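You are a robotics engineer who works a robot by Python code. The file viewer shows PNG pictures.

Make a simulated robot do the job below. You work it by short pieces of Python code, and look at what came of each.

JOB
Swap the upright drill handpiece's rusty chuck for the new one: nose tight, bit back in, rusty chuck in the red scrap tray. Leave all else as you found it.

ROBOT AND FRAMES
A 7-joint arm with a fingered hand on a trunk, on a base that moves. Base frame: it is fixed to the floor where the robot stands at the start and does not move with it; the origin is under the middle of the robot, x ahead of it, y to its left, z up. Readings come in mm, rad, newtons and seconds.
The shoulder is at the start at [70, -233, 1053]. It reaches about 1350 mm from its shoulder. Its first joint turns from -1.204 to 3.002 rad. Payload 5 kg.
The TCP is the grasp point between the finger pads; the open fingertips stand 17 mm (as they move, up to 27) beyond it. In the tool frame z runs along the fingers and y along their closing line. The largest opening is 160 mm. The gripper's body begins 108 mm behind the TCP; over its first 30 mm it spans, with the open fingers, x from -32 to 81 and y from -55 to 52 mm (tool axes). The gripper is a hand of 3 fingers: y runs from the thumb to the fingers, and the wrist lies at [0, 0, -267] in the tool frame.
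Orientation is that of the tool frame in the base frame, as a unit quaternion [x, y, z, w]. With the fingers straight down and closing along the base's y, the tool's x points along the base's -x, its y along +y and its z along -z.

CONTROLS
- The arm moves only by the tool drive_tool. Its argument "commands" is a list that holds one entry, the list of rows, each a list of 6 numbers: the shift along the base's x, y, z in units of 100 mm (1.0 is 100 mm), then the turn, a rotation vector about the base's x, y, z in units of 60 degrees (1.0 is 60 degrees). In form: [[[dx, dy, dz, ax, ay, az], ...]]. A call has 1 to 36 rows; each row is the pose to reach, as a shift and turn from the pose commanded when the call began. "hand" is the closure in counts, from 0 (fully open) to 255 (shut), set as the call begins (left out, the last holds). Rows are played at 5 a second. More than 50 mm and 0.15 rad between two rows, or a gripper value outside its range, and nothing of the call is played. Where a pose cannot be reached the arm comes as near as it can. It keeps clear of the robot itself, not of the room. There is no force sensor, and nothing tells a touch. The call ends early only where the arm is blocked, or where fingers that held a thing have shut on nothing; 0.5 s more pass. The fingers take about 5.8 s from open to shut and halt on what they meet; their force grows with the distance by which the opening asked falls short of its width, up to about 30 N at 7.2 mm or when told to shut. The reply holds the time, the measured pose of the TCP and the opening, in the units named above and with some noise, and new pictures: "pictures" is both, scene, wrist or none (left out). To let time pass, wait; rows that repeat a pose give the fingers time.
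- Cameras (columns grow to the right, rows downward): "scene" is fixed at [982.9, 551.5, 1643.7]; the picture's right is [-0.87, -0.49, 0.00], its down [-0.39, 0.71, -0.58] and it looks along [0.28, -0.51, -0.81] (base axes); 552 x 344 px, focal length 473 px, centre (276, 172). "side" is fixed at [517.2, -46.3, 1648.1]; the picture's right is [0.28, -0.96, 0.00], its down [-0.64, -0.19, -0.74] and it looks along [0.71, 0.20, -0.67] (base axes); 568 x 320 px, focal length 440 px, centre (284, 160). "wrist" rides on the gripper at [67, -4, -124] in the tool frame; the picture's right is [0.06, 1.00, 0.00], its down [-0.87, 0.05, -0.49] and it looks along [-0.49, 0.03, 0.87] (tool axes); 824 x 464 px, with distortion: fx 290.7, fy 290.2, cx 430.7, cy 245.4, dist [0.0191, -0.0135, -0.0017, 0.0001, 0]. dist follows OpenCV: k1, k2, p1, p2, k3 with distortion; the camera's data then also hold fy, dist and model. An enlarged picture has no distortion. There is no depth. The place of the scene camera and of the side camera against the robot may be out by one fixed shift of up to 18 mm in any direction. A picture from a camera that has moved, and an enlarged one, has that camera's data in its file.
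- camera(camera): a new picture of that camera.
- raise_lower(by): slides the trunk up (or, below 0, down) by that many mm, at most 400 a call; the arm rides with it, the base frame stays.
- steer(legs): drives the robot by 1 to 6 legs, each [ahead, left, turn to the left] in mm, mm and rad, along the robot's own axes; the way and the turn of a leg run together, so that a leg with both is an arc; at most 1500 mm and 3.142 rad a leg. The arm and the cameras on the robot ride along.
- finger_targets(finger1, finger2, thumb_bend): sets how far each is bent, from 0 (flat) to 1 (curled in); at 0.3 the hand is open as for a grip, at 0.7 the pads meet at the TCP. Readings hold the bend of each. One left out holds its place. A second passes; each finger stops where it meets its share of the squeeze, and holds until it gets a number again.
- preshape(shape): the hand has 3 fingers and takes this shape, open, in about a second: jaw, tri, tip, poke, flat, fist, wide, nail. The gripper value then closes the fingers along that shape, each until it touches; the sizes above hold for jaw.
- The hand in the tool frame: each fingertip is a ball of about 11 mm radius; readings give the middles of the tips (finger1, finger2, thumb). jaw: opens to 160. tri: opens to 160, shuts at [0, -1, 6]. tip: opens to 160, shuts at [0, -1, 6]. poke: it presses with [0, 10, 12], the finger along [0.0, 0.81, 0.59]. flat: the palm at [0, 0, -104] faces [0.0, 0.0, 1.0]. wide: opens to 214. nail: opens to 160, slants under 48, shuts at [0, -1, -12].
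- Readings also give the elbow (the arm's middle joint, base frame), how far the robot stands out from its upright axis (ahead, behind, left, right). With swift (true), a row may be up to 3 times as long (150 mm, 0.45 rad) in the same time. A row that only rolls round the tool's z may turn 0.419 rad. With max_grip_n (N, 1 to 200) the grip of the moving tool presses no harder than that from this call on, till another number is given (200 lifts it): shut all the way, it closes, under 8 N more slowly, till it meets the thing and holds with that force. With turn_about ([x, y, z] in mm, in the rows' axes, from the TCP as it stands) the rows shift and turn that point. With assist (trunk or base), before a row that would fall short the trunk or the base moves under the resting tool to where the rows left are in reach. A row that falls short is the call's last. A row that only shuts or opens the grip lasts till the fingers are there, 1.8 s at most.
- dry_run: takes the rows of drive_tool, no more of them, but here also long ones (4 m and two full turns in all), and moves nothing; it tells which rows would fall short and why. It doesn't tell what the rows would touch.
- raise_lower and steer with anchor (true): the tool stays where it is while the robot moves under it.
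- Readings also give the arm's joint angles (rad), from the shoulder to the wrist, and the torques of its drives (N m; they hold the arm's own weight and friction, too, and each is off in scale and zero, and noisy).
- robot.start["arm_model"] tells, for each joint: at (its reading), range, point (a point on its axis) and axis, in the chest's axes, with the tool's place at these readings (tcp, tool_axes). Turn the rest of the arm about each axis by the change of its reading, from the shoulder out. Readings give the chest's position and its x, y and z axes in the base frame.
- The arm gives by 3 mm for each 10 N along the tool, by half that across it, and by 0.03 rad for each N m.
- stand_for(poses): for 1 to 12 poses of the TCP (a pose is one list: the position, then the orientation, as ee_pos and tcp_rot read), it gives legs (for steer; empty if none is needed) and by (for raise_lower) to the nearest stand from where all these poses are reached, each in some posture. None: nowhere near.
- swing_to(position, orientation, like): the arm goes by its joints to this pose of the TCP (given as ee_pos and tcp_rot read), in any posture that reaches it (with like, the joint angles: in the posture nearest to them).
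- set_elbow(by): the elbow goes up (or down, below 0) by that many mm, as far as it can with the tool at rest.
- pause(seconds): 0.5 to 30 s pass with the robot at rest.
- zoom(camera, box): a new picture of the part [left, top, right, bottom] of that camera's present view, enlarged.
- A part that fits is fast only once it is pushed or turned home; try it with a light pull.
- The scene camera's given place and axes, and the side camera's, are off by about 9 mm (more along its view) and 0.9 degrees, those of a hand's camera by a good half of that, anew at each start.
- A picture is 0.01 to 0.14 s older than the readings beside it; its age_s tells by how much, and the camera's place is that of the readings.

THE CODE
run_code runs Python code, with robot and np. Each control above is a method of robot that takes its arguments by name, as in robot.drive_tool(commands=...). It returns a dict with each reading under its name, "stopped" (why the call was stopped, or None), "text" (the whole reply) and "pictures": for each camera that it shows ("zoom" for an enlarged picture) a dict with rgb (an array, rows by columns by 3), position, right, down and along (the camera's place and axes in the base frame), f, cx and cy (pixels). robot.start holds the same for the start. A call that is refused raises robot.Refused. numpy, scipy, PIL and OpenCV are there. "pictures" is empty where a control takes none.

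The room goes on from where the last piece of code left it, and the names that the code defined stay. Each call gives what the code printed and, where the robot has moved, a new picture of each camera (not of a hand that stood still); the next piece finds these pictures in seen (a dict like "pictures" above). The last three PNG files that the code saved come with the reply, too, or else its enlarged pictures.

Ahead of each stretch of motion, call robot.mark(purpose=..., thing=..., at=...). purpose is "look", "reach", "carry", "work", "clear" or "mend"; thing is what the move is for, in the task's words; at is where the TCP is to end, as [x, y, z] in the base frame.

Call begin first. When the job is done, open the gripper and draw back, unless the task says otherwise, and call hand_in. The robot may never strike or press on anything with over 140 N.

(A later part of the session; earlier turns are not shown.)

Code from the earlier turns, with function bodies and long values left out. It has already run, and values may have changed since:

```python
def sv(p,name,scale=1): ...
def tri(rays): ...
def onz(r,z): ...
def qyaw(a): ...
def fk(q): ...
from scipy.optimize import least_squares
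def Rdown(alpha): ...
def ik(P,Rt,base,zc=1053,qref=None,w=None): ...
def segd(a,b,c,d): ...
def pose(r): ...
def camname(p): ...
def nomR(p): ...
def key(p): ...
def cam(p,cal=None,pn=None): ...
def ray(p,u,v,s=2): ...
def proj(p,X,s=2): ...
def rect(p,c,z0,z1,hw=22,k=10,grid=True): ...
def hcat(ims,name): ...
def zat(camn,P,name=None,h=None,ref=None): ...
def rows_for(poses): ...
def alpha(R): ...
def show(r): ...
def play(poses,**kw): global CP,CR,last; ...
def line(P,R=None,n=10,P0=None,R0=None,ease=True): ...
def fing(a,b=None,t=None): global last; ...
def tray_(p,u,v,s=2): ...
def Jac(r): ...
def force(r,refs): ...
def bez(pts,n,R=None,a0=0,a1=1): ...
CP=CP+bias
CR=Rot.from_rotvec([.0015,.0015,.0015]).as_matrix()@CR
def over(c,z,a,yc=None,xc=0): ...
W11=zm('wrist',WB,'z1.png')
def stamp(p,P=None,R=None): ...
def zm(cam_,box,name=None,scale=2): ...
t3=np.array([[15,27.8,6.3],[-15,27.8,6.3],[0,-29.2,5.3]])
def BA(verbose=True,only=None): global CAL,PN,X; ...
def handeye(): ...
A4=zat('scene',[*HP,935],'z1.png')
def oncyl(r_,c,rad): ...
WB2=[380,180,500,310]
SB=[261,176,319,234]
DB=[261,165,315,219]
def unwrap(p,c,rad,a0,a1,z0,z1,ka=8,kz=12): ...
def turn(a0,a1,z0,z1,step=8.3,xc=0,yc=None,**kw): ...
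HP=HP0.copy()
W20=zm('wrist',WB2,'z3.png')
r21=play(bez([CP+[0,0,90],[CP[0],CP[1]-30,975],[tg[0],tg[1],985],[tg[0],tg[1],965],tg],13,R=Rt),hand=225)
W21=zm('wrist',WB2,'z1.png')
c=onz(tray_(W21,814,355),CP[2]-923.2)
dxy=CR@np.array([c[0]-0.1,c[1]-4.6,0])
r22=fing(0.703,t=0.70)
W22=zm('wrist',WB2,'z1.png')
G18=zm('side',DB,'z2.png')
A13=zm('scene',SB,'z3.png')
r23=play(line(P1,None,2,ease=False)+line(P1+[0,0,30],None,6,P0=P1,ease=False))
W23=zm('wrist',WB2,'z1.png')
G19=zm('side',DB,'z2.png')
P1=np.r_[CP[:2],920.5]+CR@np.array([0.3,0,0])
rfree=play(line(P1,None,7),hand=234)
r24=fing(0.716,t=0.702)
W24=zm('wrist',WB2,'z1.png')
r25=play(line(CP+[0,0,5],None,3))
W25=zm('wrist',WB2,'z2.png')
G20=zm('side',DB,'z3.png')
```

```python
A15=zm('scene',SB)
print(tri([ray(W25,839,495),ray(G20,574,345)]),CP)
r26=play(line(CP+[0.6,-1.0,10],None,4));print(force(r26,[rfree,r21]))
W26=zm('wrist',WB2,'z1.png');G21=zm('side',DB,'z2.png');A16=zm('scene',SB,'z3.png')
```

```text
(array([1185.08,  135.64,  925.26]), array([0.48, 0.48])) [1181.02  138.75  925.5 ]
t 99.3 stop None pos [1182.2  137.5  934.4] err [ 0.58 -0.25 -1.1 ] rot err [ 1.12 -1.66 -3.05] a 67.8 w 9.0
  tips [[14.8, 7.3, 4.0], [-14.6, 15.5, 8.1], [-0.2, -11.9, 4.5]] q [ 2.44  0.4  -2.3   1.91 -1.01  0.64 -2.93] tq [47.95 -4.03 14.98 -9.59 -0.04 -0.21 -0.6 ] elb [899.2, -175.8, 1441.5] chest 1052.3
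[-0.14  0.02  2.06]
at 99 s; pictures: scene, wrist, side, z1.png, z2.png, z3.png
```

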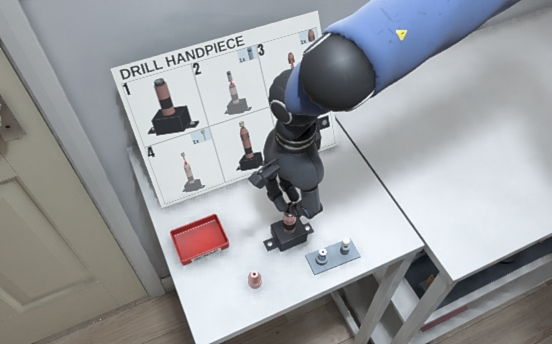

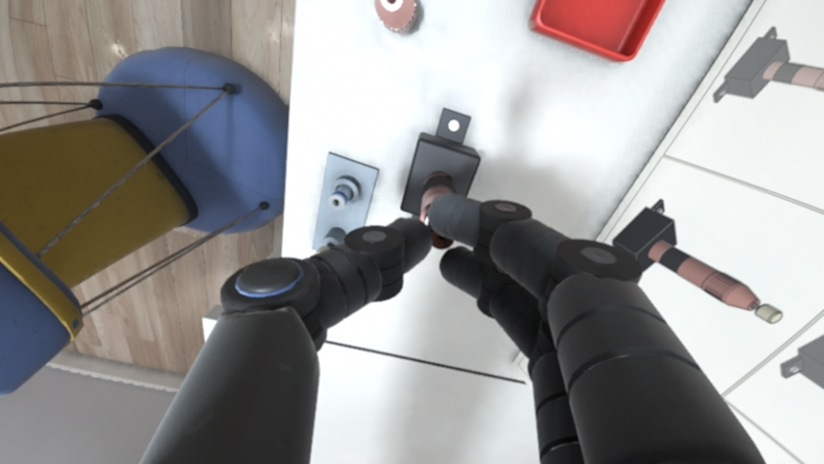

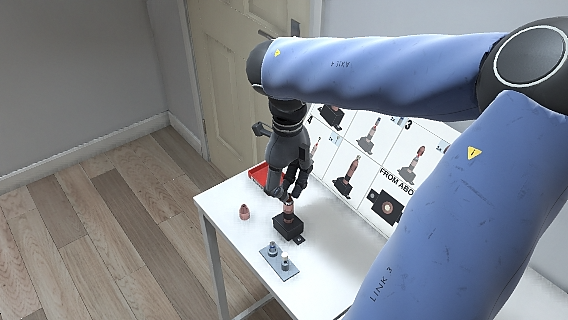

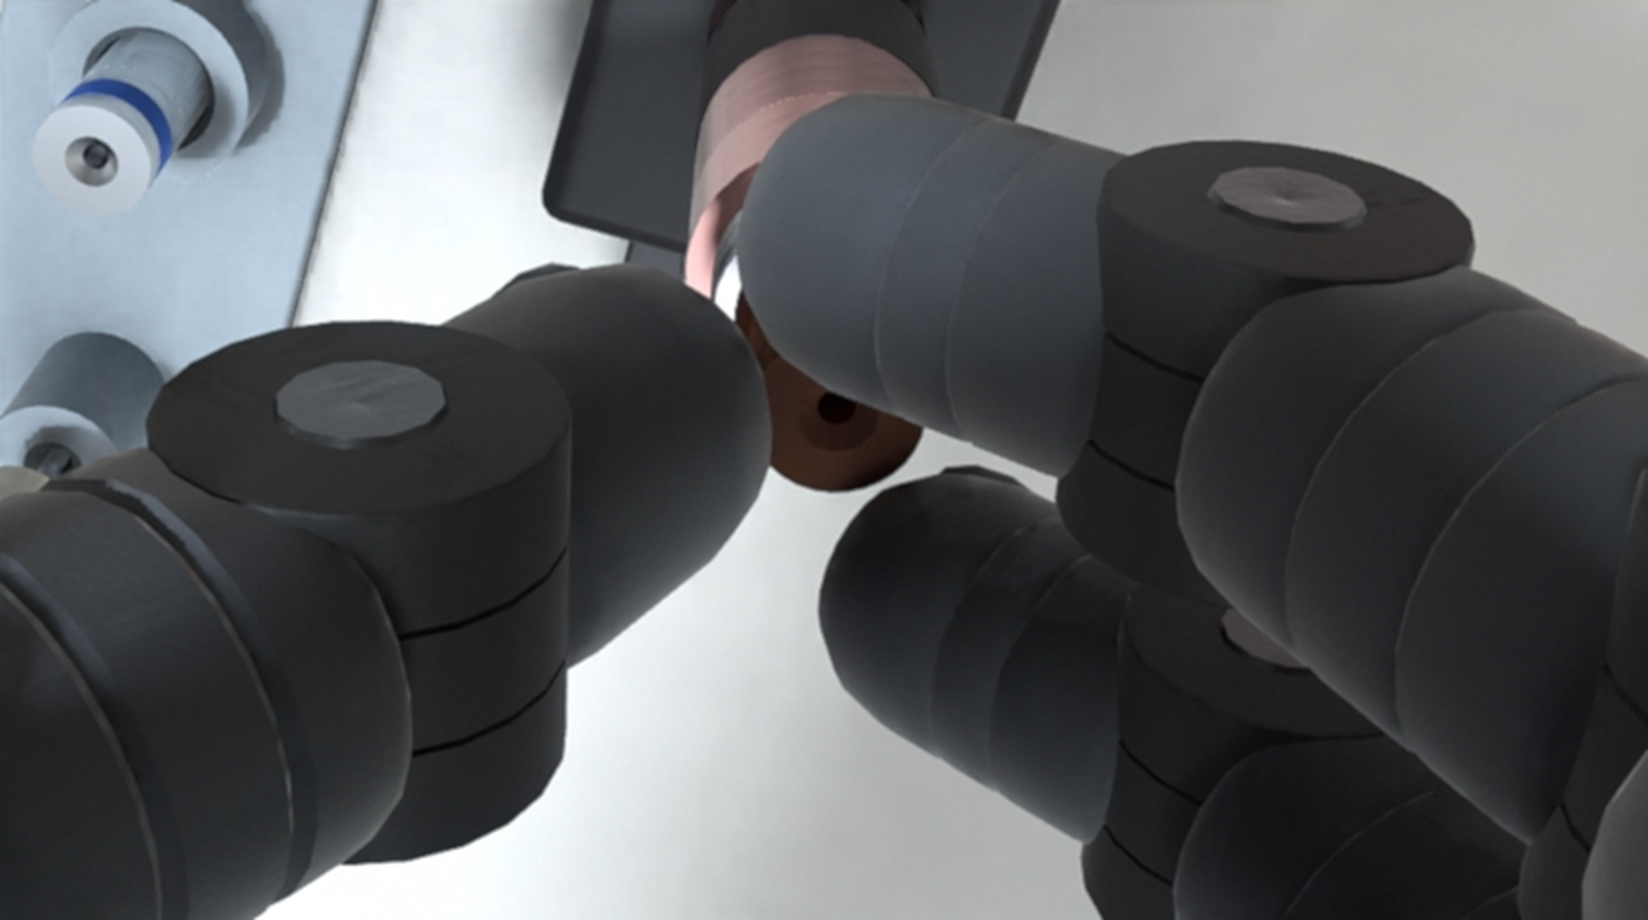

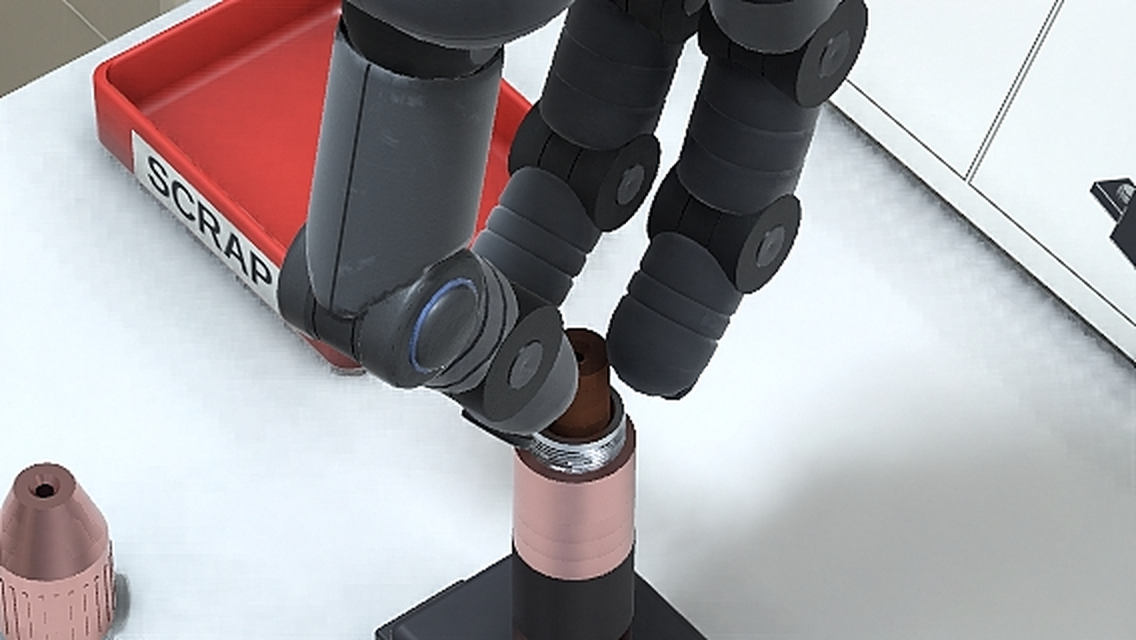

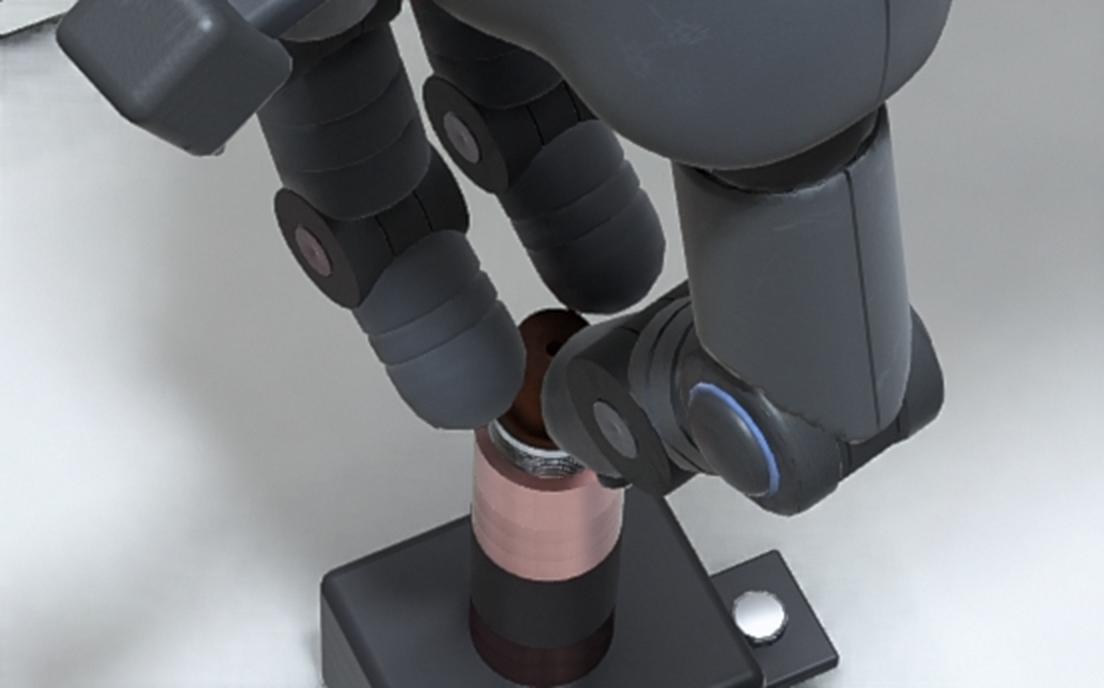

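```python
from scipy.ndimage import map_coordinates,gaussian_filter
def ballfit(p,u,v,r,a0,a1,w=0.2):
    g=gaussian_filter(np.asarray(p['rgb']).astype(float).mean(2),0.7);D=[]
    for a in np.radians(np.linspace(a0,a1,40)):
        rr=np.linspace(r*(1-w),r*(1+w),120);uu=u+rr*np.cos(a);vv=v+rr*np.sin(a)
        I=map_coordinates(g,[vv/2-.5,uu/2-.5],order=3);i=np.argmax(np.gradient(I));D.append([(uu[i]/2-p['cx'])/p['f'],(vv[i]/2-p['cy'])/p['f'],1])
    D=np.array(D);D/=np.linalg.norm(D,axis=1)[:,None]
    def f(x):
        d=np.array([(x[0]/2-p['cx'])/p['f'],(x[1]/2-p['cy'])/p['f'],1]);d/=np.linalg.norm(d)
        return (np.linalg.norm(np.cross(D,d),axis=1))*2*p['f']-x[2]
    s=least_squares(f,[u,v,r],loss='soft_l1');return s.x[0],s.x[1],s.x[2]/2/p['f'],np.std(s.fun)
res={}
for nm,a,b,t in [('f1',(W11,1266,296,180,125,280),(A4,360,318,66,-25,135),t3[0]),('f2',(W11,1186,738,160,125,250),(A4,472,178,65,-20,110),t3[1]),('th',(W11,278,490,193,-95,50),(A4,728,425,73,100,215),t3[2])]:
    fa=ballfit(*a);fb=ballfit(*b);Q,e=tri([ray(W11,*fa[:2]),ray(A4,*fb[:2])]);Qt=onz(tray_(W11,*fa[:2]),t[2])
    print(nm,np.array(fa),np.array(fb),'tool',W11['tool'][1].T@(Q-W11['tool'][0]),e,Qt,'r',fa[2]*np.linalg.norm(Qt-handeye()[0]),fb[2]*np.linalg.norm(Q-cam(A4)[0]));res[nm]=(fa,fb)
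for w in (W21,W22,W23,W24,W25,W26,W20): print(w['raw']-w['position'])
```

```text
f1 [1264.15  295.32    0.07    1.52] [358.4  317.49   0.01   0.65] tool [15.28 27.69  8.12] [0.02 0.02] [15.77 27.36  6.3 ] r 10.082782259708397 10.250786312904712
f2 [1188.15  738.44    0.07    1.04] [470.42 177.42   0.01   0.8 ] tool [-16.27  28.02   9.82] [0.09 0.09] [-14.33  27.37   6.3 ] r 10.148193660706095 10.234849340838396
th [276.7  492.36   0.08   1.58] [728.92 420.2    0.01   0.33] tool [  1.14 -28.8    5.31] [0.42 0.42] [  0.37 -28.75   5.3 ] r 11.560584812772811 11.027803527808011
[-0.13  0.34  1.2 ]
[ 0.19 -0.3   1.7 ]
[-2.07  1.5   1.6 ]
[ 1.32 -1.28  1.5 ]
[-0.18  0.22 -0.5 ]
[-0.68  1.92  1.7 ]
[-0.47  1.39  1.2 ]
at 99 s; pictures: none, as the robot has not moved
```

```python
c=onz(tray_(W26,838,419),CP[2]+0.5-923.2);print('chuck in tool',c)
DG=np.array([8.4,0.1])
dxy=CR@np.r_[c[:2]-DG,0];print(dxy)
P1=np.r_[CP[:2]+dxy[:2],922.5];print(P1,CR.T@(np.r_[HP,922.5]-P1))
robot.mark(purpose='mend',thing='rusty chuck',at=P1.tolist())
rfree=play([(CP,CR)]+bez([P1+[0,0,14],P1],7),hand=222)
r27=play([(CP,CR)],hand=255,max_grip_n=10);print(force(r27,[rfree,r21]),r27['bend'])
CHUCKPOSE=CP.copy()
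W27=zm('wrist',WB2,'z1.png');G22=zm('side',DB,'z2.png');A17=zm('scene',SB,'z3.png')
```

```text
chuck in tool [-1.87  4.83 12.8 ]
[  0.54 -11.3    0.  ]
[1182.16  126.45  922.5 ] [9.48 0.13 0.  ]
t 101.6 stop None pos [1182.2  126.   922.9] err [ 0.04 -0.45  0.4 ] rot err [ 1.12 -1.66 -3.05] a 67.8 w 19.3
  tips [[15.4, 20.6, 6.2], [-16.0, 21.7, 7.2], [-0.3, -22.1, 5.7]] q [ 2.43  0.42 -2.31  1.92 -1.    0.61 -2.94] tq [47.59 -3.66 13.69 -8.06 -0.03 -0.21 -0.51] elb [900.5, -181.9, 1436.6] chest 1052.3
t 103.3 stop None pos [1182.4  125.8  923.2] err [ 0.24 -0.65  0.7 ] rot err [ 1.12 -1.66 -3.05] a 67.8 w 0.0
  tips [[14.7, 14.0, 6.7], [-14.7, 4.2, 4.0], [0.2, -12.1, 5.0]] q [ 2.43  0.42 -2.31  1.92 -1.    0.61 -2.94] tq [47.37 -4.15 14.47 -8.48  0.2   0.4  -0.43] elb [900.5, -181.9, 1436.6] chest 1052.3
[-2.1   1.11  2.17] [0.68, 0.72, 0.7]
at 103 s; pictures: scene, wrist, side, z1.png, z2.png, z3.png
```

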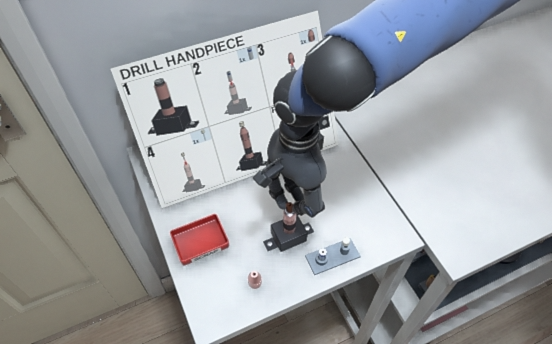

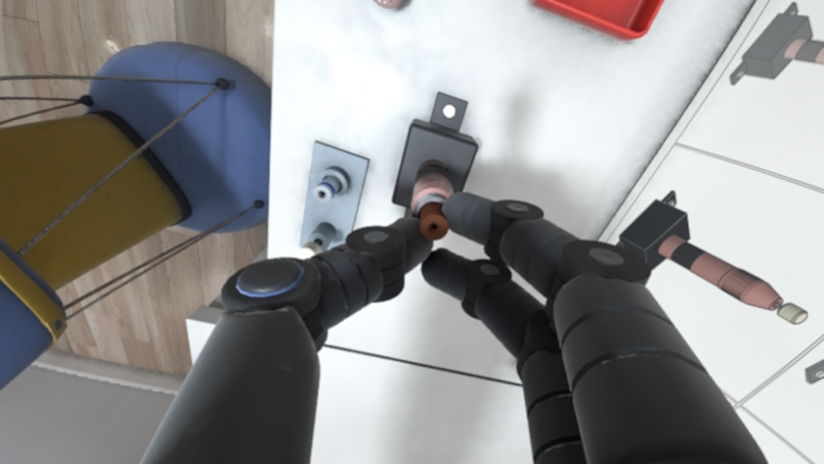

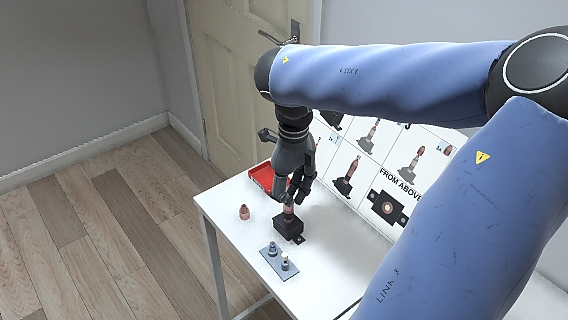

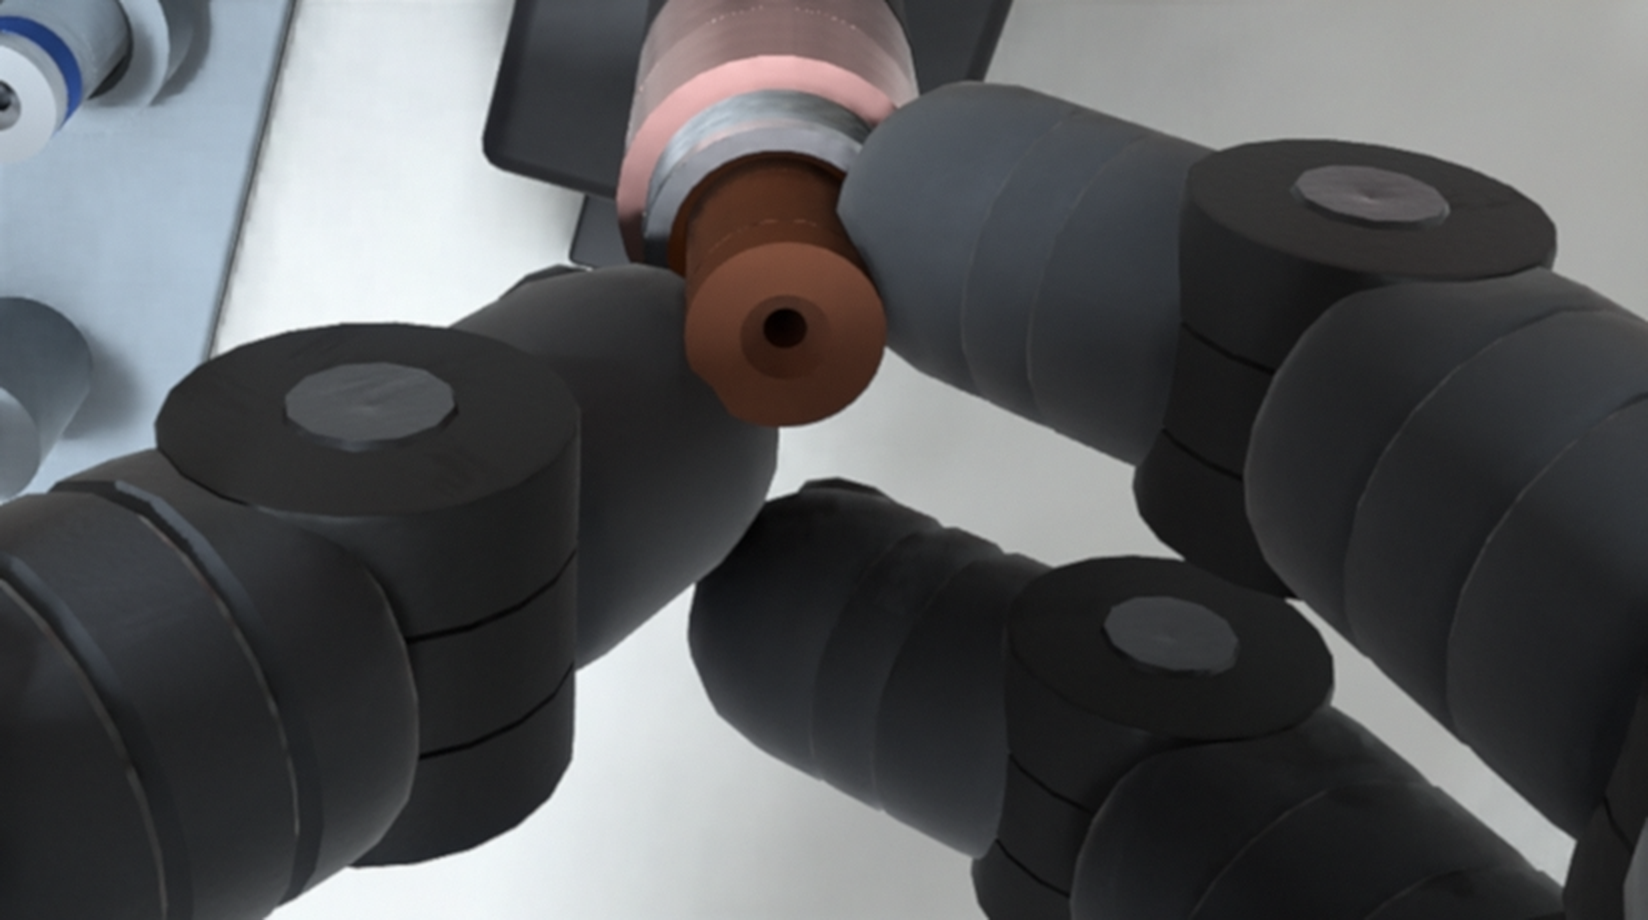

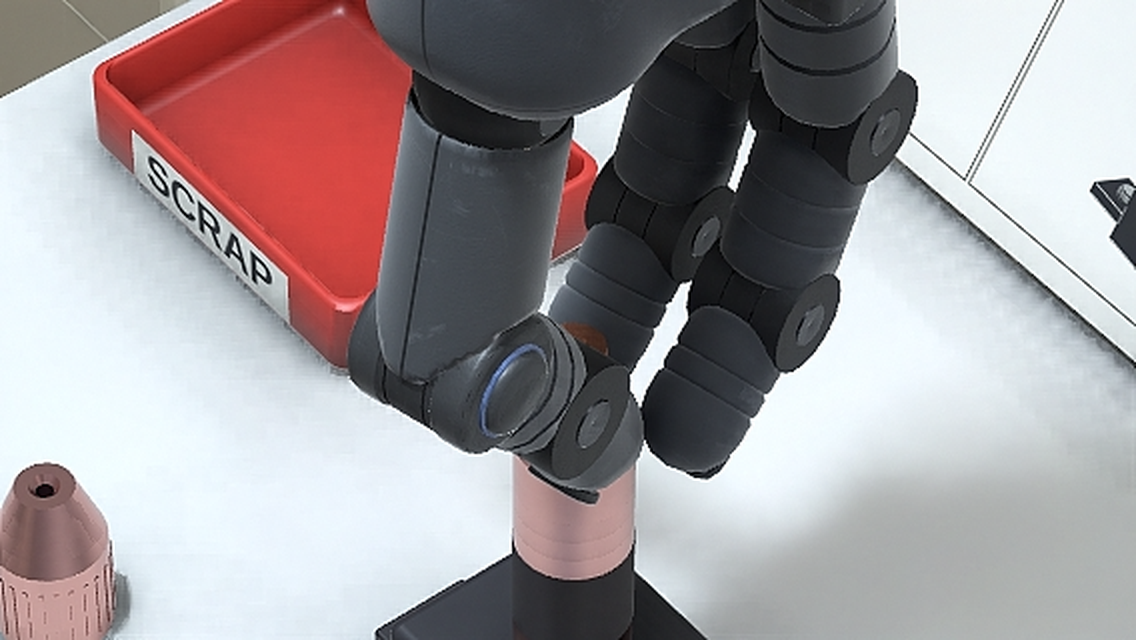

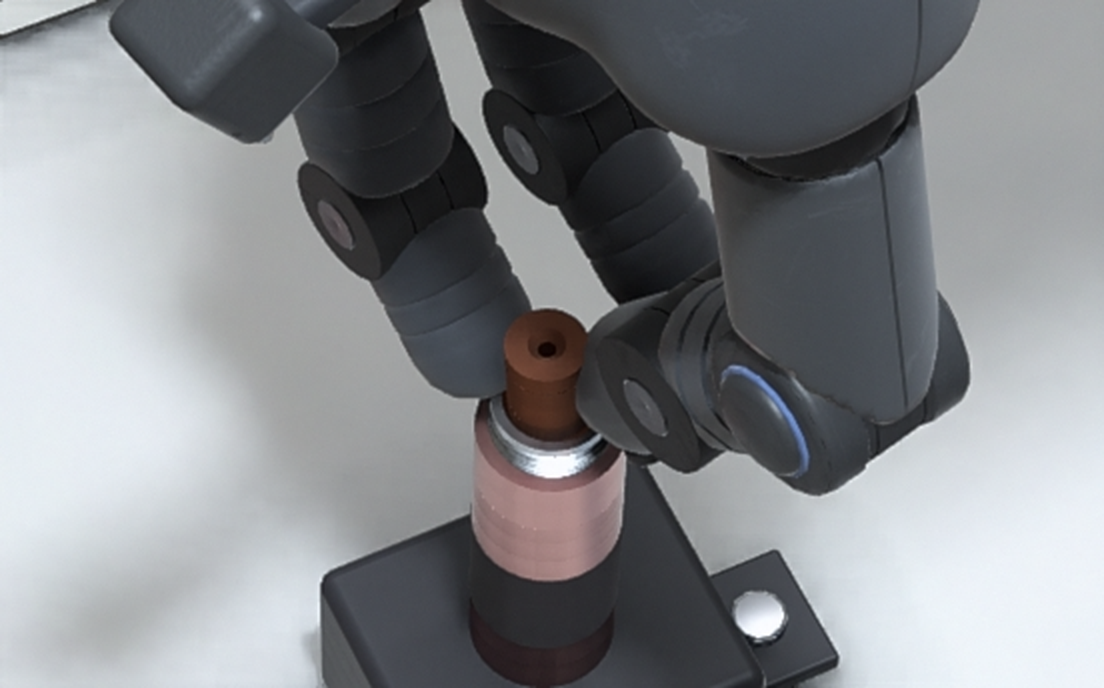

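```python
print('chuck in tool',onz(tray_(W27,785,337),-0.2))
robot.mark(purpose='work',thing='rusty chuck',at=(CP+[0,0,34]).tolist())
r28=play(line(CP+CR@np.array([0,0.3,0])+[0,0,11],None,5));print(force(r28,[rfree,r21]))
W28=zm('wrist',WB2,'z1.png');A18=zm('scene',SB,'z3.png')
```

```text
chuck in tool [10.87  0.13 -0.2 ]
t 104.6 stop None pos [1180.9  127.9  933.6] err [-1.54  1.56  0.1 ] rot err [ 2.78 -0.54 -0.28] a 68.0 w 0.0
  tips [[14.7, 12.8, 7.6], [-15.4, 6.7, 5.1], [-0.8, -12.5, 4.2]] q [ 2.44  0.42 -2.31  1.92 -1.01  0.63 -2.94] tq [ 47.29  -4.61  13.6  -10.06   0.    -0.03  -0.64] elb [891.6, -184.0, 1438.5] chest 1052.3
[-0.36  0.14  3.08]
at 105 s; pictures: scene, wrist, side, z1.png, z3.png
```

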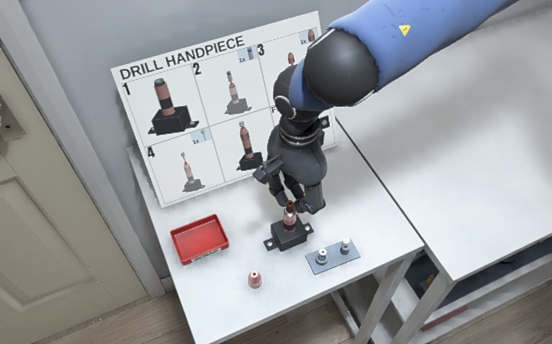

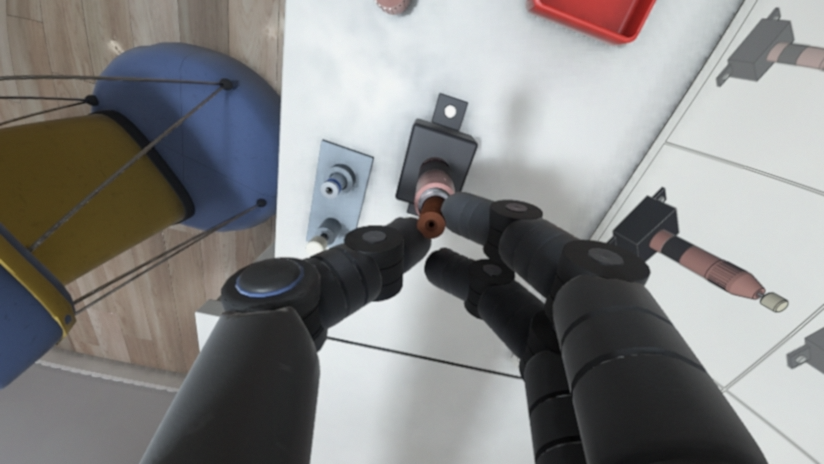

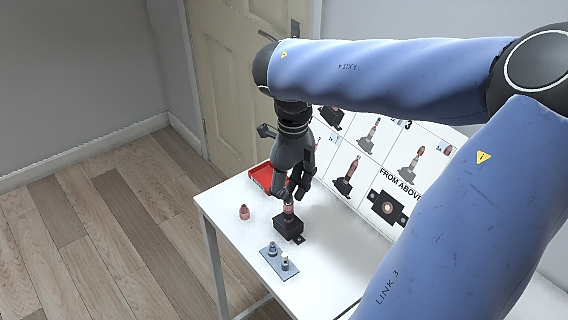

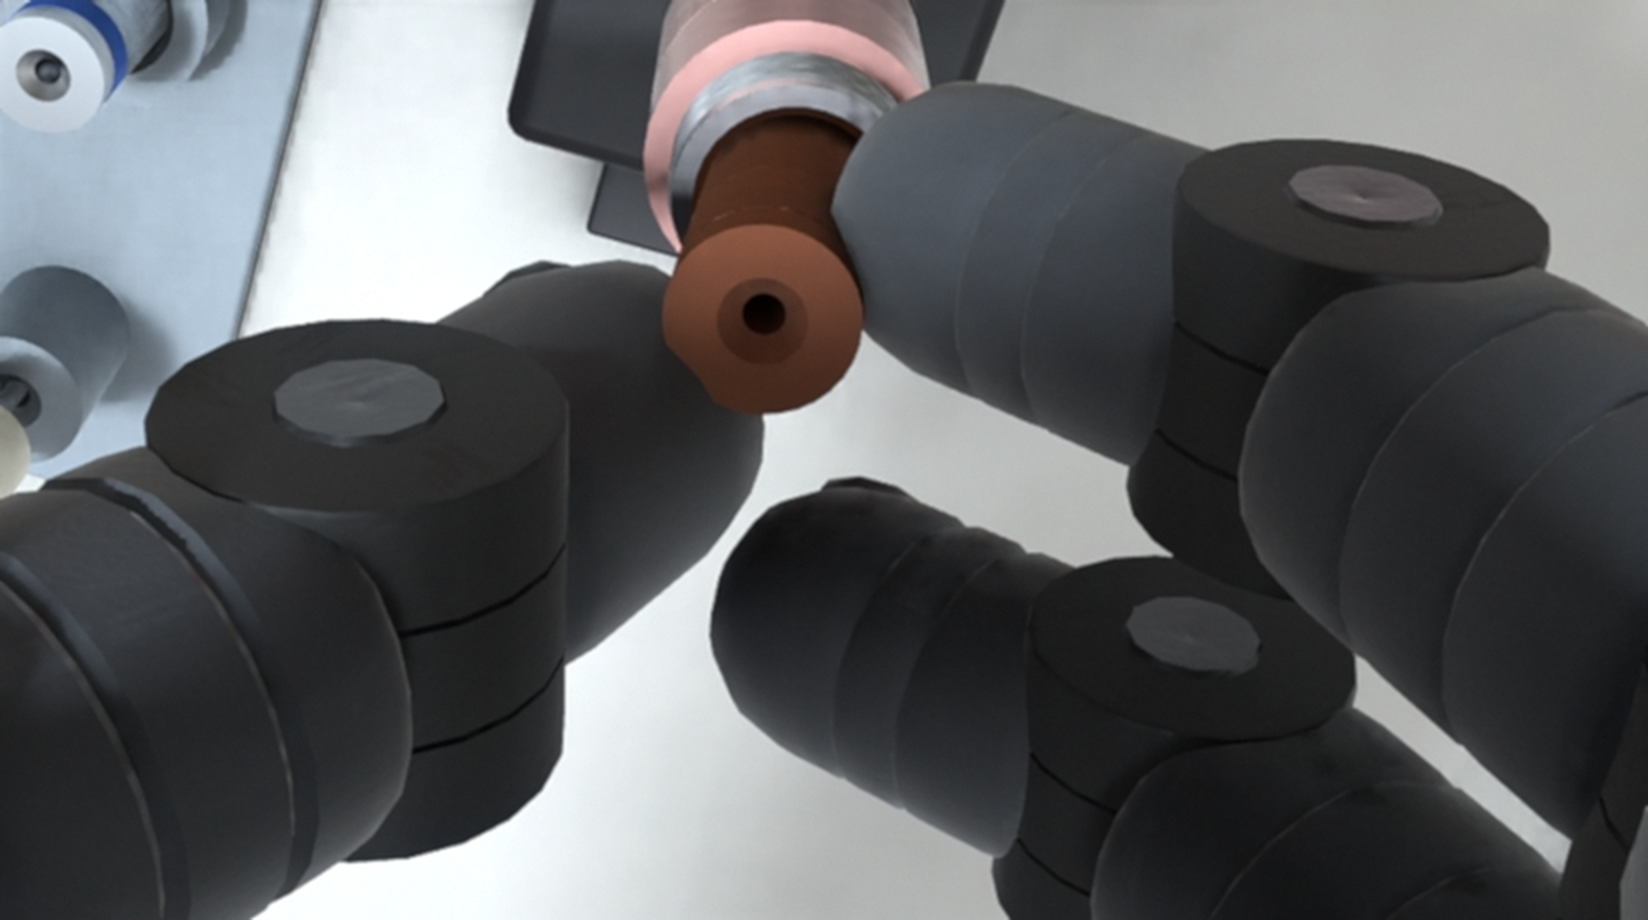

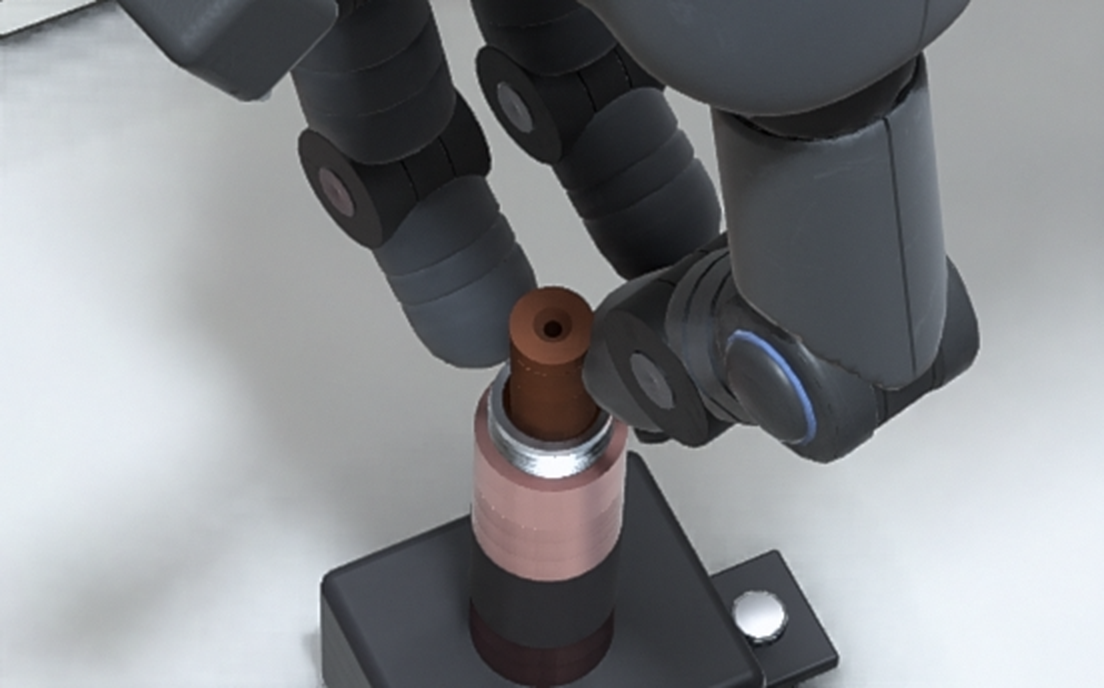

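```python
tg,Rt=over(HP,925.0,68,5.3,-0.8)
robot.mark(purpose='mend',thing='rusty chuck',at=tg.tolist())
play(line(CP+[0,0,-10],None,3))
rfree=play([(CP,CR)]*2+line(tg,Rt,5),hand=226)
W29a=zm('wrist',WB2,'z1.png');A19=zm('scene',SB,'z2.png')
```

```text
t 105.7 stop None pos [1183.4  125.9  924.4] err [ 0.96 -0.44  0.9 ] rot err [ 5.55 -1.08 -3.05] a 67.8 w 0.0
  tips [[14.7, 12.8, 7.6], [-15.4, 6.7, 5.1], [0.1, -12.0, 5.6]] q [ 2.43  0.42 -2.31  1.92 -1.01  0.61 -2.94] tq [47.6  -6.27 14.66 -8.12  0.66 -0.23 -0.56] elb [899.7, -183.7, 1432.9] chest 1052.3
t 108.1 stop None pos [1182.   137.8  925.8] err [ 0.78 -0.13  0.8 ] rot err [ 1.12 -1.66 -0.28] a 68.0 w 16.8
  tips [[14.8, 20.1, 6.0], [-14.9, 19.3, 6.4], [0.9, -21.6, 4.5]] q [ 2.44  0.4  -2.31  1.92 -1.    0.62 -2.92] tq [48.27 -3.04 14.03 -8.94 -0.16 -0.25 -0.5 ] elb [898.5, -176.5, 1436.8] chest 1052.3
at 108 s; pictures: scene, wrist, side, z1.png, z2.png
```

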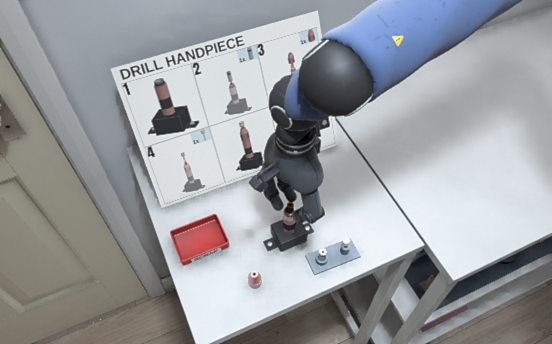

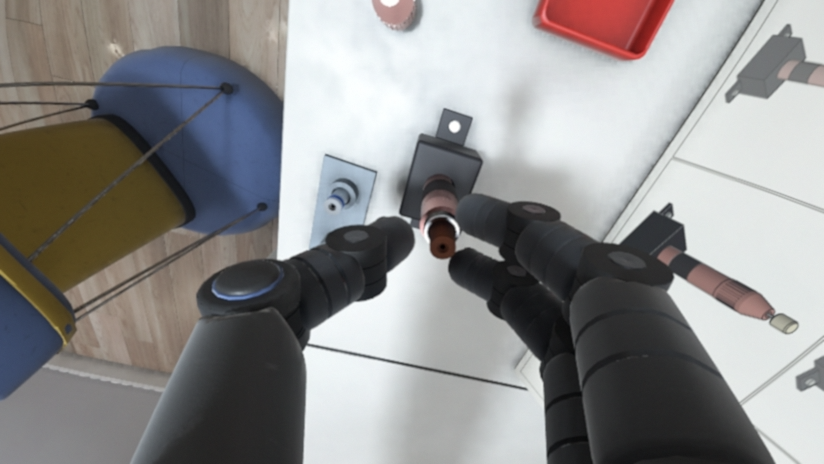

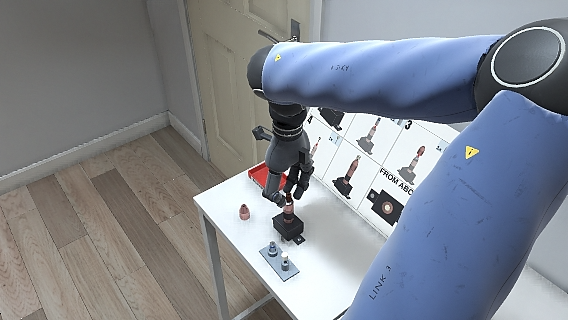

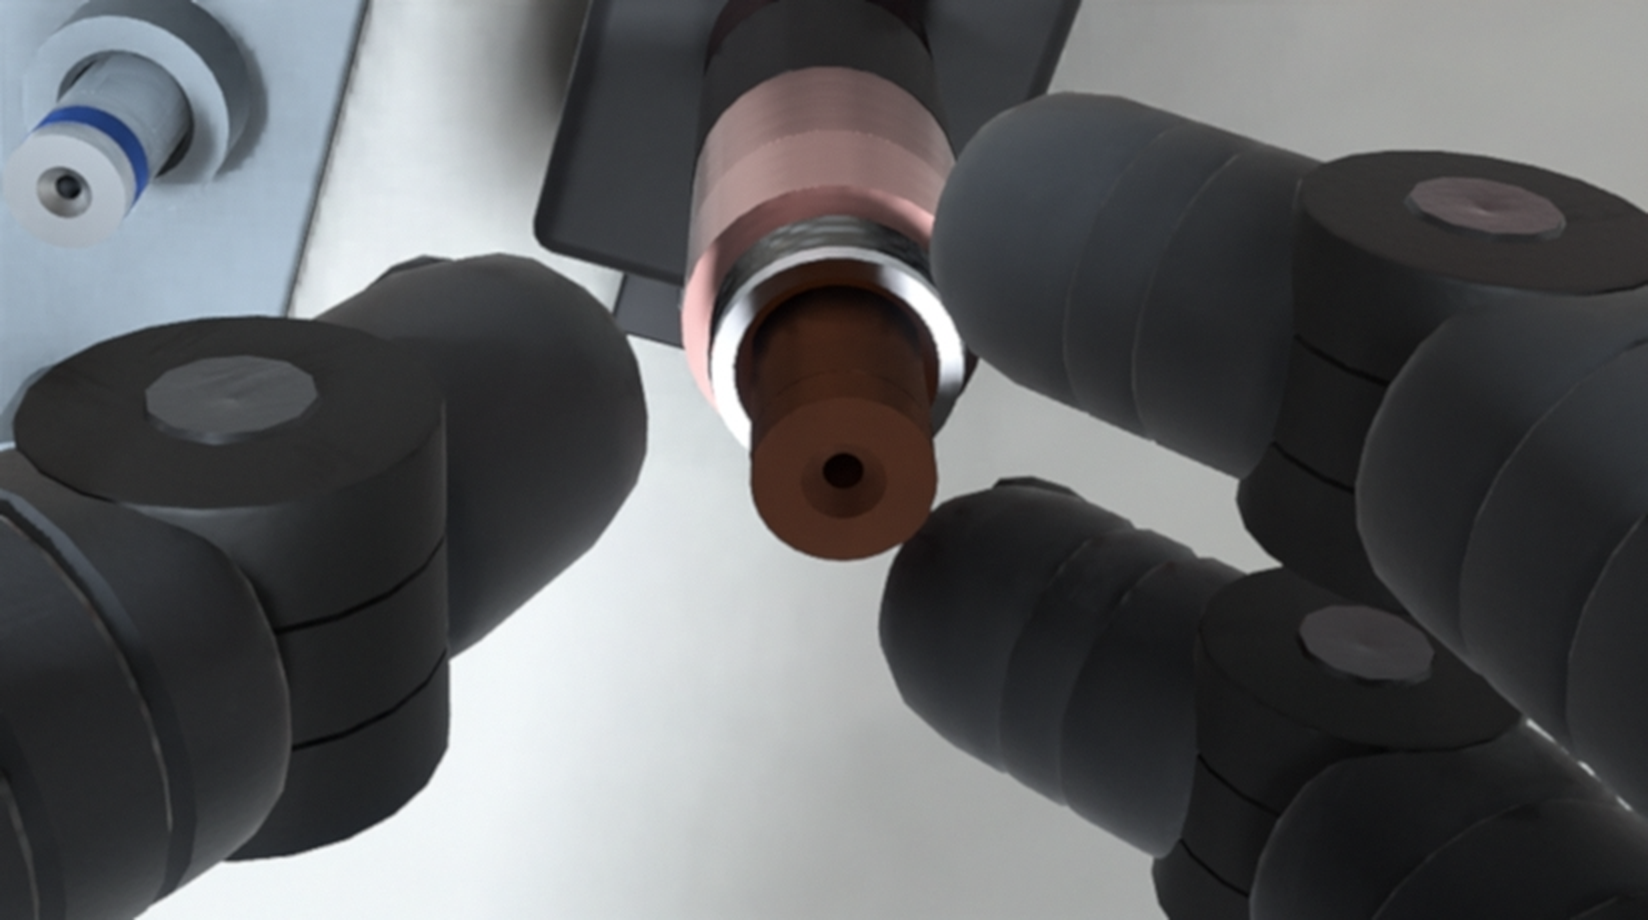

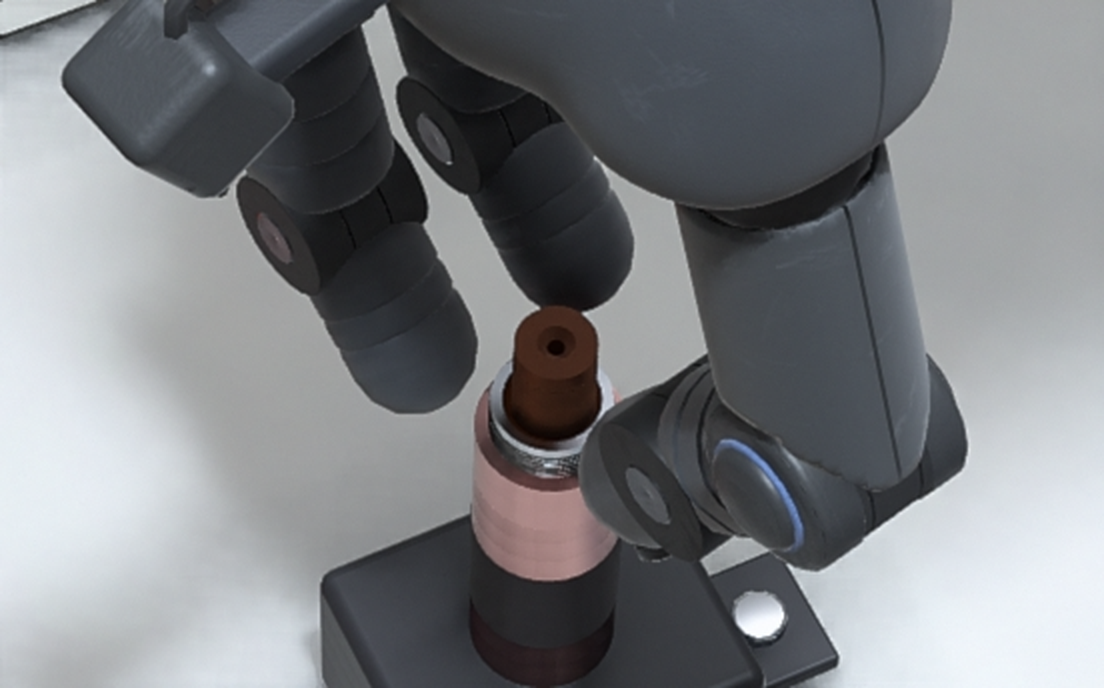

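```python
def circfit(p,c,z,rad,a0=0,a1=360,w=1.0,sign=0,frame='world',free_r=False,n=60):
    g=gaussian_filter(np.asarray(p['rgb']).astype(float),(0.7,0.7,0));c=np.array(c[:2],float)
    if frame=='tool':
        o,R=handeye()
        def pj(Q): d=(Q-o)@R;return np.stack([p['cx']+p['f']*d[...,0]/d[...,2],p['cy']+p['f']*d[...,1]/d[...,2]],-1)
    else: pj=lambda Q: proj(p,Q,1)
    for it in range(3):
        P=[]
        for a in np.radians(np.linspace(a0,a1,n)):
            rr=np.linspace(rad-w,rad+w,81);Q=np.c_[c[0]+rr*np.cos(a),c[1]+rr*np.sin(a),np.full(81,z)];uv=pj(Q)
            I=np.stack([map_coordinates(g[...,k],[uv[:,1]-.5,uv[:,0]-.5],order=1) for k in range(3)],1);G=np.gradient(gaussian_filter(I,(2,0)),axis=0)
            i=np.argmax(np.linalg.norm(G,axis=1) if sign==0 else sign*G.sum(1));P.append(Q[i,:2])
        P=np.array(P)
        s=least_squares(lambda x:np.linalg.norm(P-x[:2],axis=1)-(x[2] if free_r else rad),np.r_[c,rad] if free_r else c,loss='cauchy',f_scale=0.1)
        c=s.x[:2];rad=s.x[2] if free_r else rad;w=max(0.5,w*0.6)
    return np.r_[c,rad,np.median(np.abs(s.fun))]
print('chuck',onz(tray_(W29a,844,481),1.8),circfit(W29a,[-0.5,5],1.8,6.5,90,270,frame='tool',free_r=True))
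print('body',circfit(W29a,[0.5,5],25.4,12,-90,40,frame='tool',free_r=True),'stub in',circfit(W29a,[0.5,5],18,7.7,-110,110,sign=1,frame='tool',free_r=True))
print('scene stub',circfit(A19,HP,907,7.7,30,200,sign=1,free_r=True),'side',circfit(G19,HP,907,9.5,140,250,sign=1),'side body',circfit(G19,HP,899.6,12,120,270,sign=1,free_r=True),'scene body',circfit(A19,HP,899.6,12,40,160,sign=1))
print('scene chuck',circfit(A19,HP,923.2,6.5,210,380,sign=1))
for nm,a,b,zt in [('f1',(W29a,1082,245,152,110,280),(A19,410,346,66,-25,135),6.3),('f2',(W29a,1015,622,136,120,200),(A19,568,247,65,-25,60),6.3),('th',(W29a,485,420,165,-85,50),(A19,652,470,73,90,150),5.3)]:
    fa=ballfit(*a);fb=ballfit(*b);Q,e=tri([ray(W29a,*fa[:2]),ray(A19,*fb[:2])]);print(nm,np.array(fa),np.array(fb),CR.T@(Q-CP),e,onz(tray_(W29a,*fa[:2]),zt))
```

```text
chuck [-0.81  4.9   1.8 ] [-0.84  4.92  6.45  0.03]
body [-0.66  4.8  12.08  0.03] stub in [1.43 4.45 7.3  0.19]
scene stub [1185.77  135.11    7.67    0.07] side [1185.94  135.1     9.5     0.06] side body [1185.35  134.89   11.98    0.05] scene body [1185.57  135.3    12.      0.04]
scene chuck [1185.58  135.01    6.5     0.07]
f1 [1082.75  246.77    0.07    8.8 ] [411.87 348.22   0.01   0.56] [15.78 19.58  4.9 ] [0.34 0.34] [15.56 19.78  6.3 ]
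f2 [1014.72  622.05    0.06    0.89] [565.92 246.72   0.01   0.36] [-14.34  18.8    5.06] [0.52 0.52] [-14.63  18.71   6.3 ]
th [479.04 419.95   0.08   1.07] [735.94 344.49   0.04   4.21] [ -7.68 -18.33  -3.3 ] [11.5 11.5] [  0.58 -20.56   5.3 ]
at 108 s; pictures: none, as the robot has not moved
```

```python
rfree=play(line(CP+CR@np.array([-1.4,0,1.0]),None,2),hand=234)
W29b=zm('wrist',WB2,'z1.png')
c=circfit(W29b,[0.5,5],CP[2]+1-923.2,6.5,130,230,frame='tool',w=1.5);print(c)
if abs(c[0]-0.55)<0.8:
    r29=fing(0.716,t=0.70);print(force(r29,[rfree,r21]))
    W29=zm('wrist',WB2,'z2.png');A20=zm('scene',SB,'z3.png')
```

```text
t 109.0 stop None pos [1180.7  137.8  925.2] err [0.01 1.17 1.2 ] rot err [ 3.9  -2.2  -0.28] a 68.0 w 14.9
  tips [[14.7, 18.6, 6.3], [-15.5, 17.4, 7.1], [0.3, -18.3, 3.6]] q [ 2.44  0.41 -2.31  1.92 -1.    0.62 -2.92] tq [49.21 -4.5  13.44 -8.34  0.02 -0.27 -0.67] elb [900.6, -174.6, 1436.9] chest 1052.3
[0.1  5.64 6.5  0.03]
t 110.3 stop None pos [1181.7  137.1  925.4] err [1.01 0.47 1.4 ] rot err [ 2.24 -3.32 -3.05] a 67.8 w 11.8
  tips [[14.2, 9.6, 6.1], [-15.0, 7.2, 4.2], [0.2, -12.0, 5.3]] q [ 2.44  0.41 -2.31  1.92 -1.    0.62 -2.92] tq [45.68 -4.81 14.   -7.07  0.11  0.49 -0.36] elb [900.5, -175.3, 1434.1] chest 1052.3
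  bend [0.7, 0.71, 0.7]
[-2.79  0.91 -1.26]
at 110 s; pictures: scene, wrist, side, z1.png, z2.png, z3.png
```

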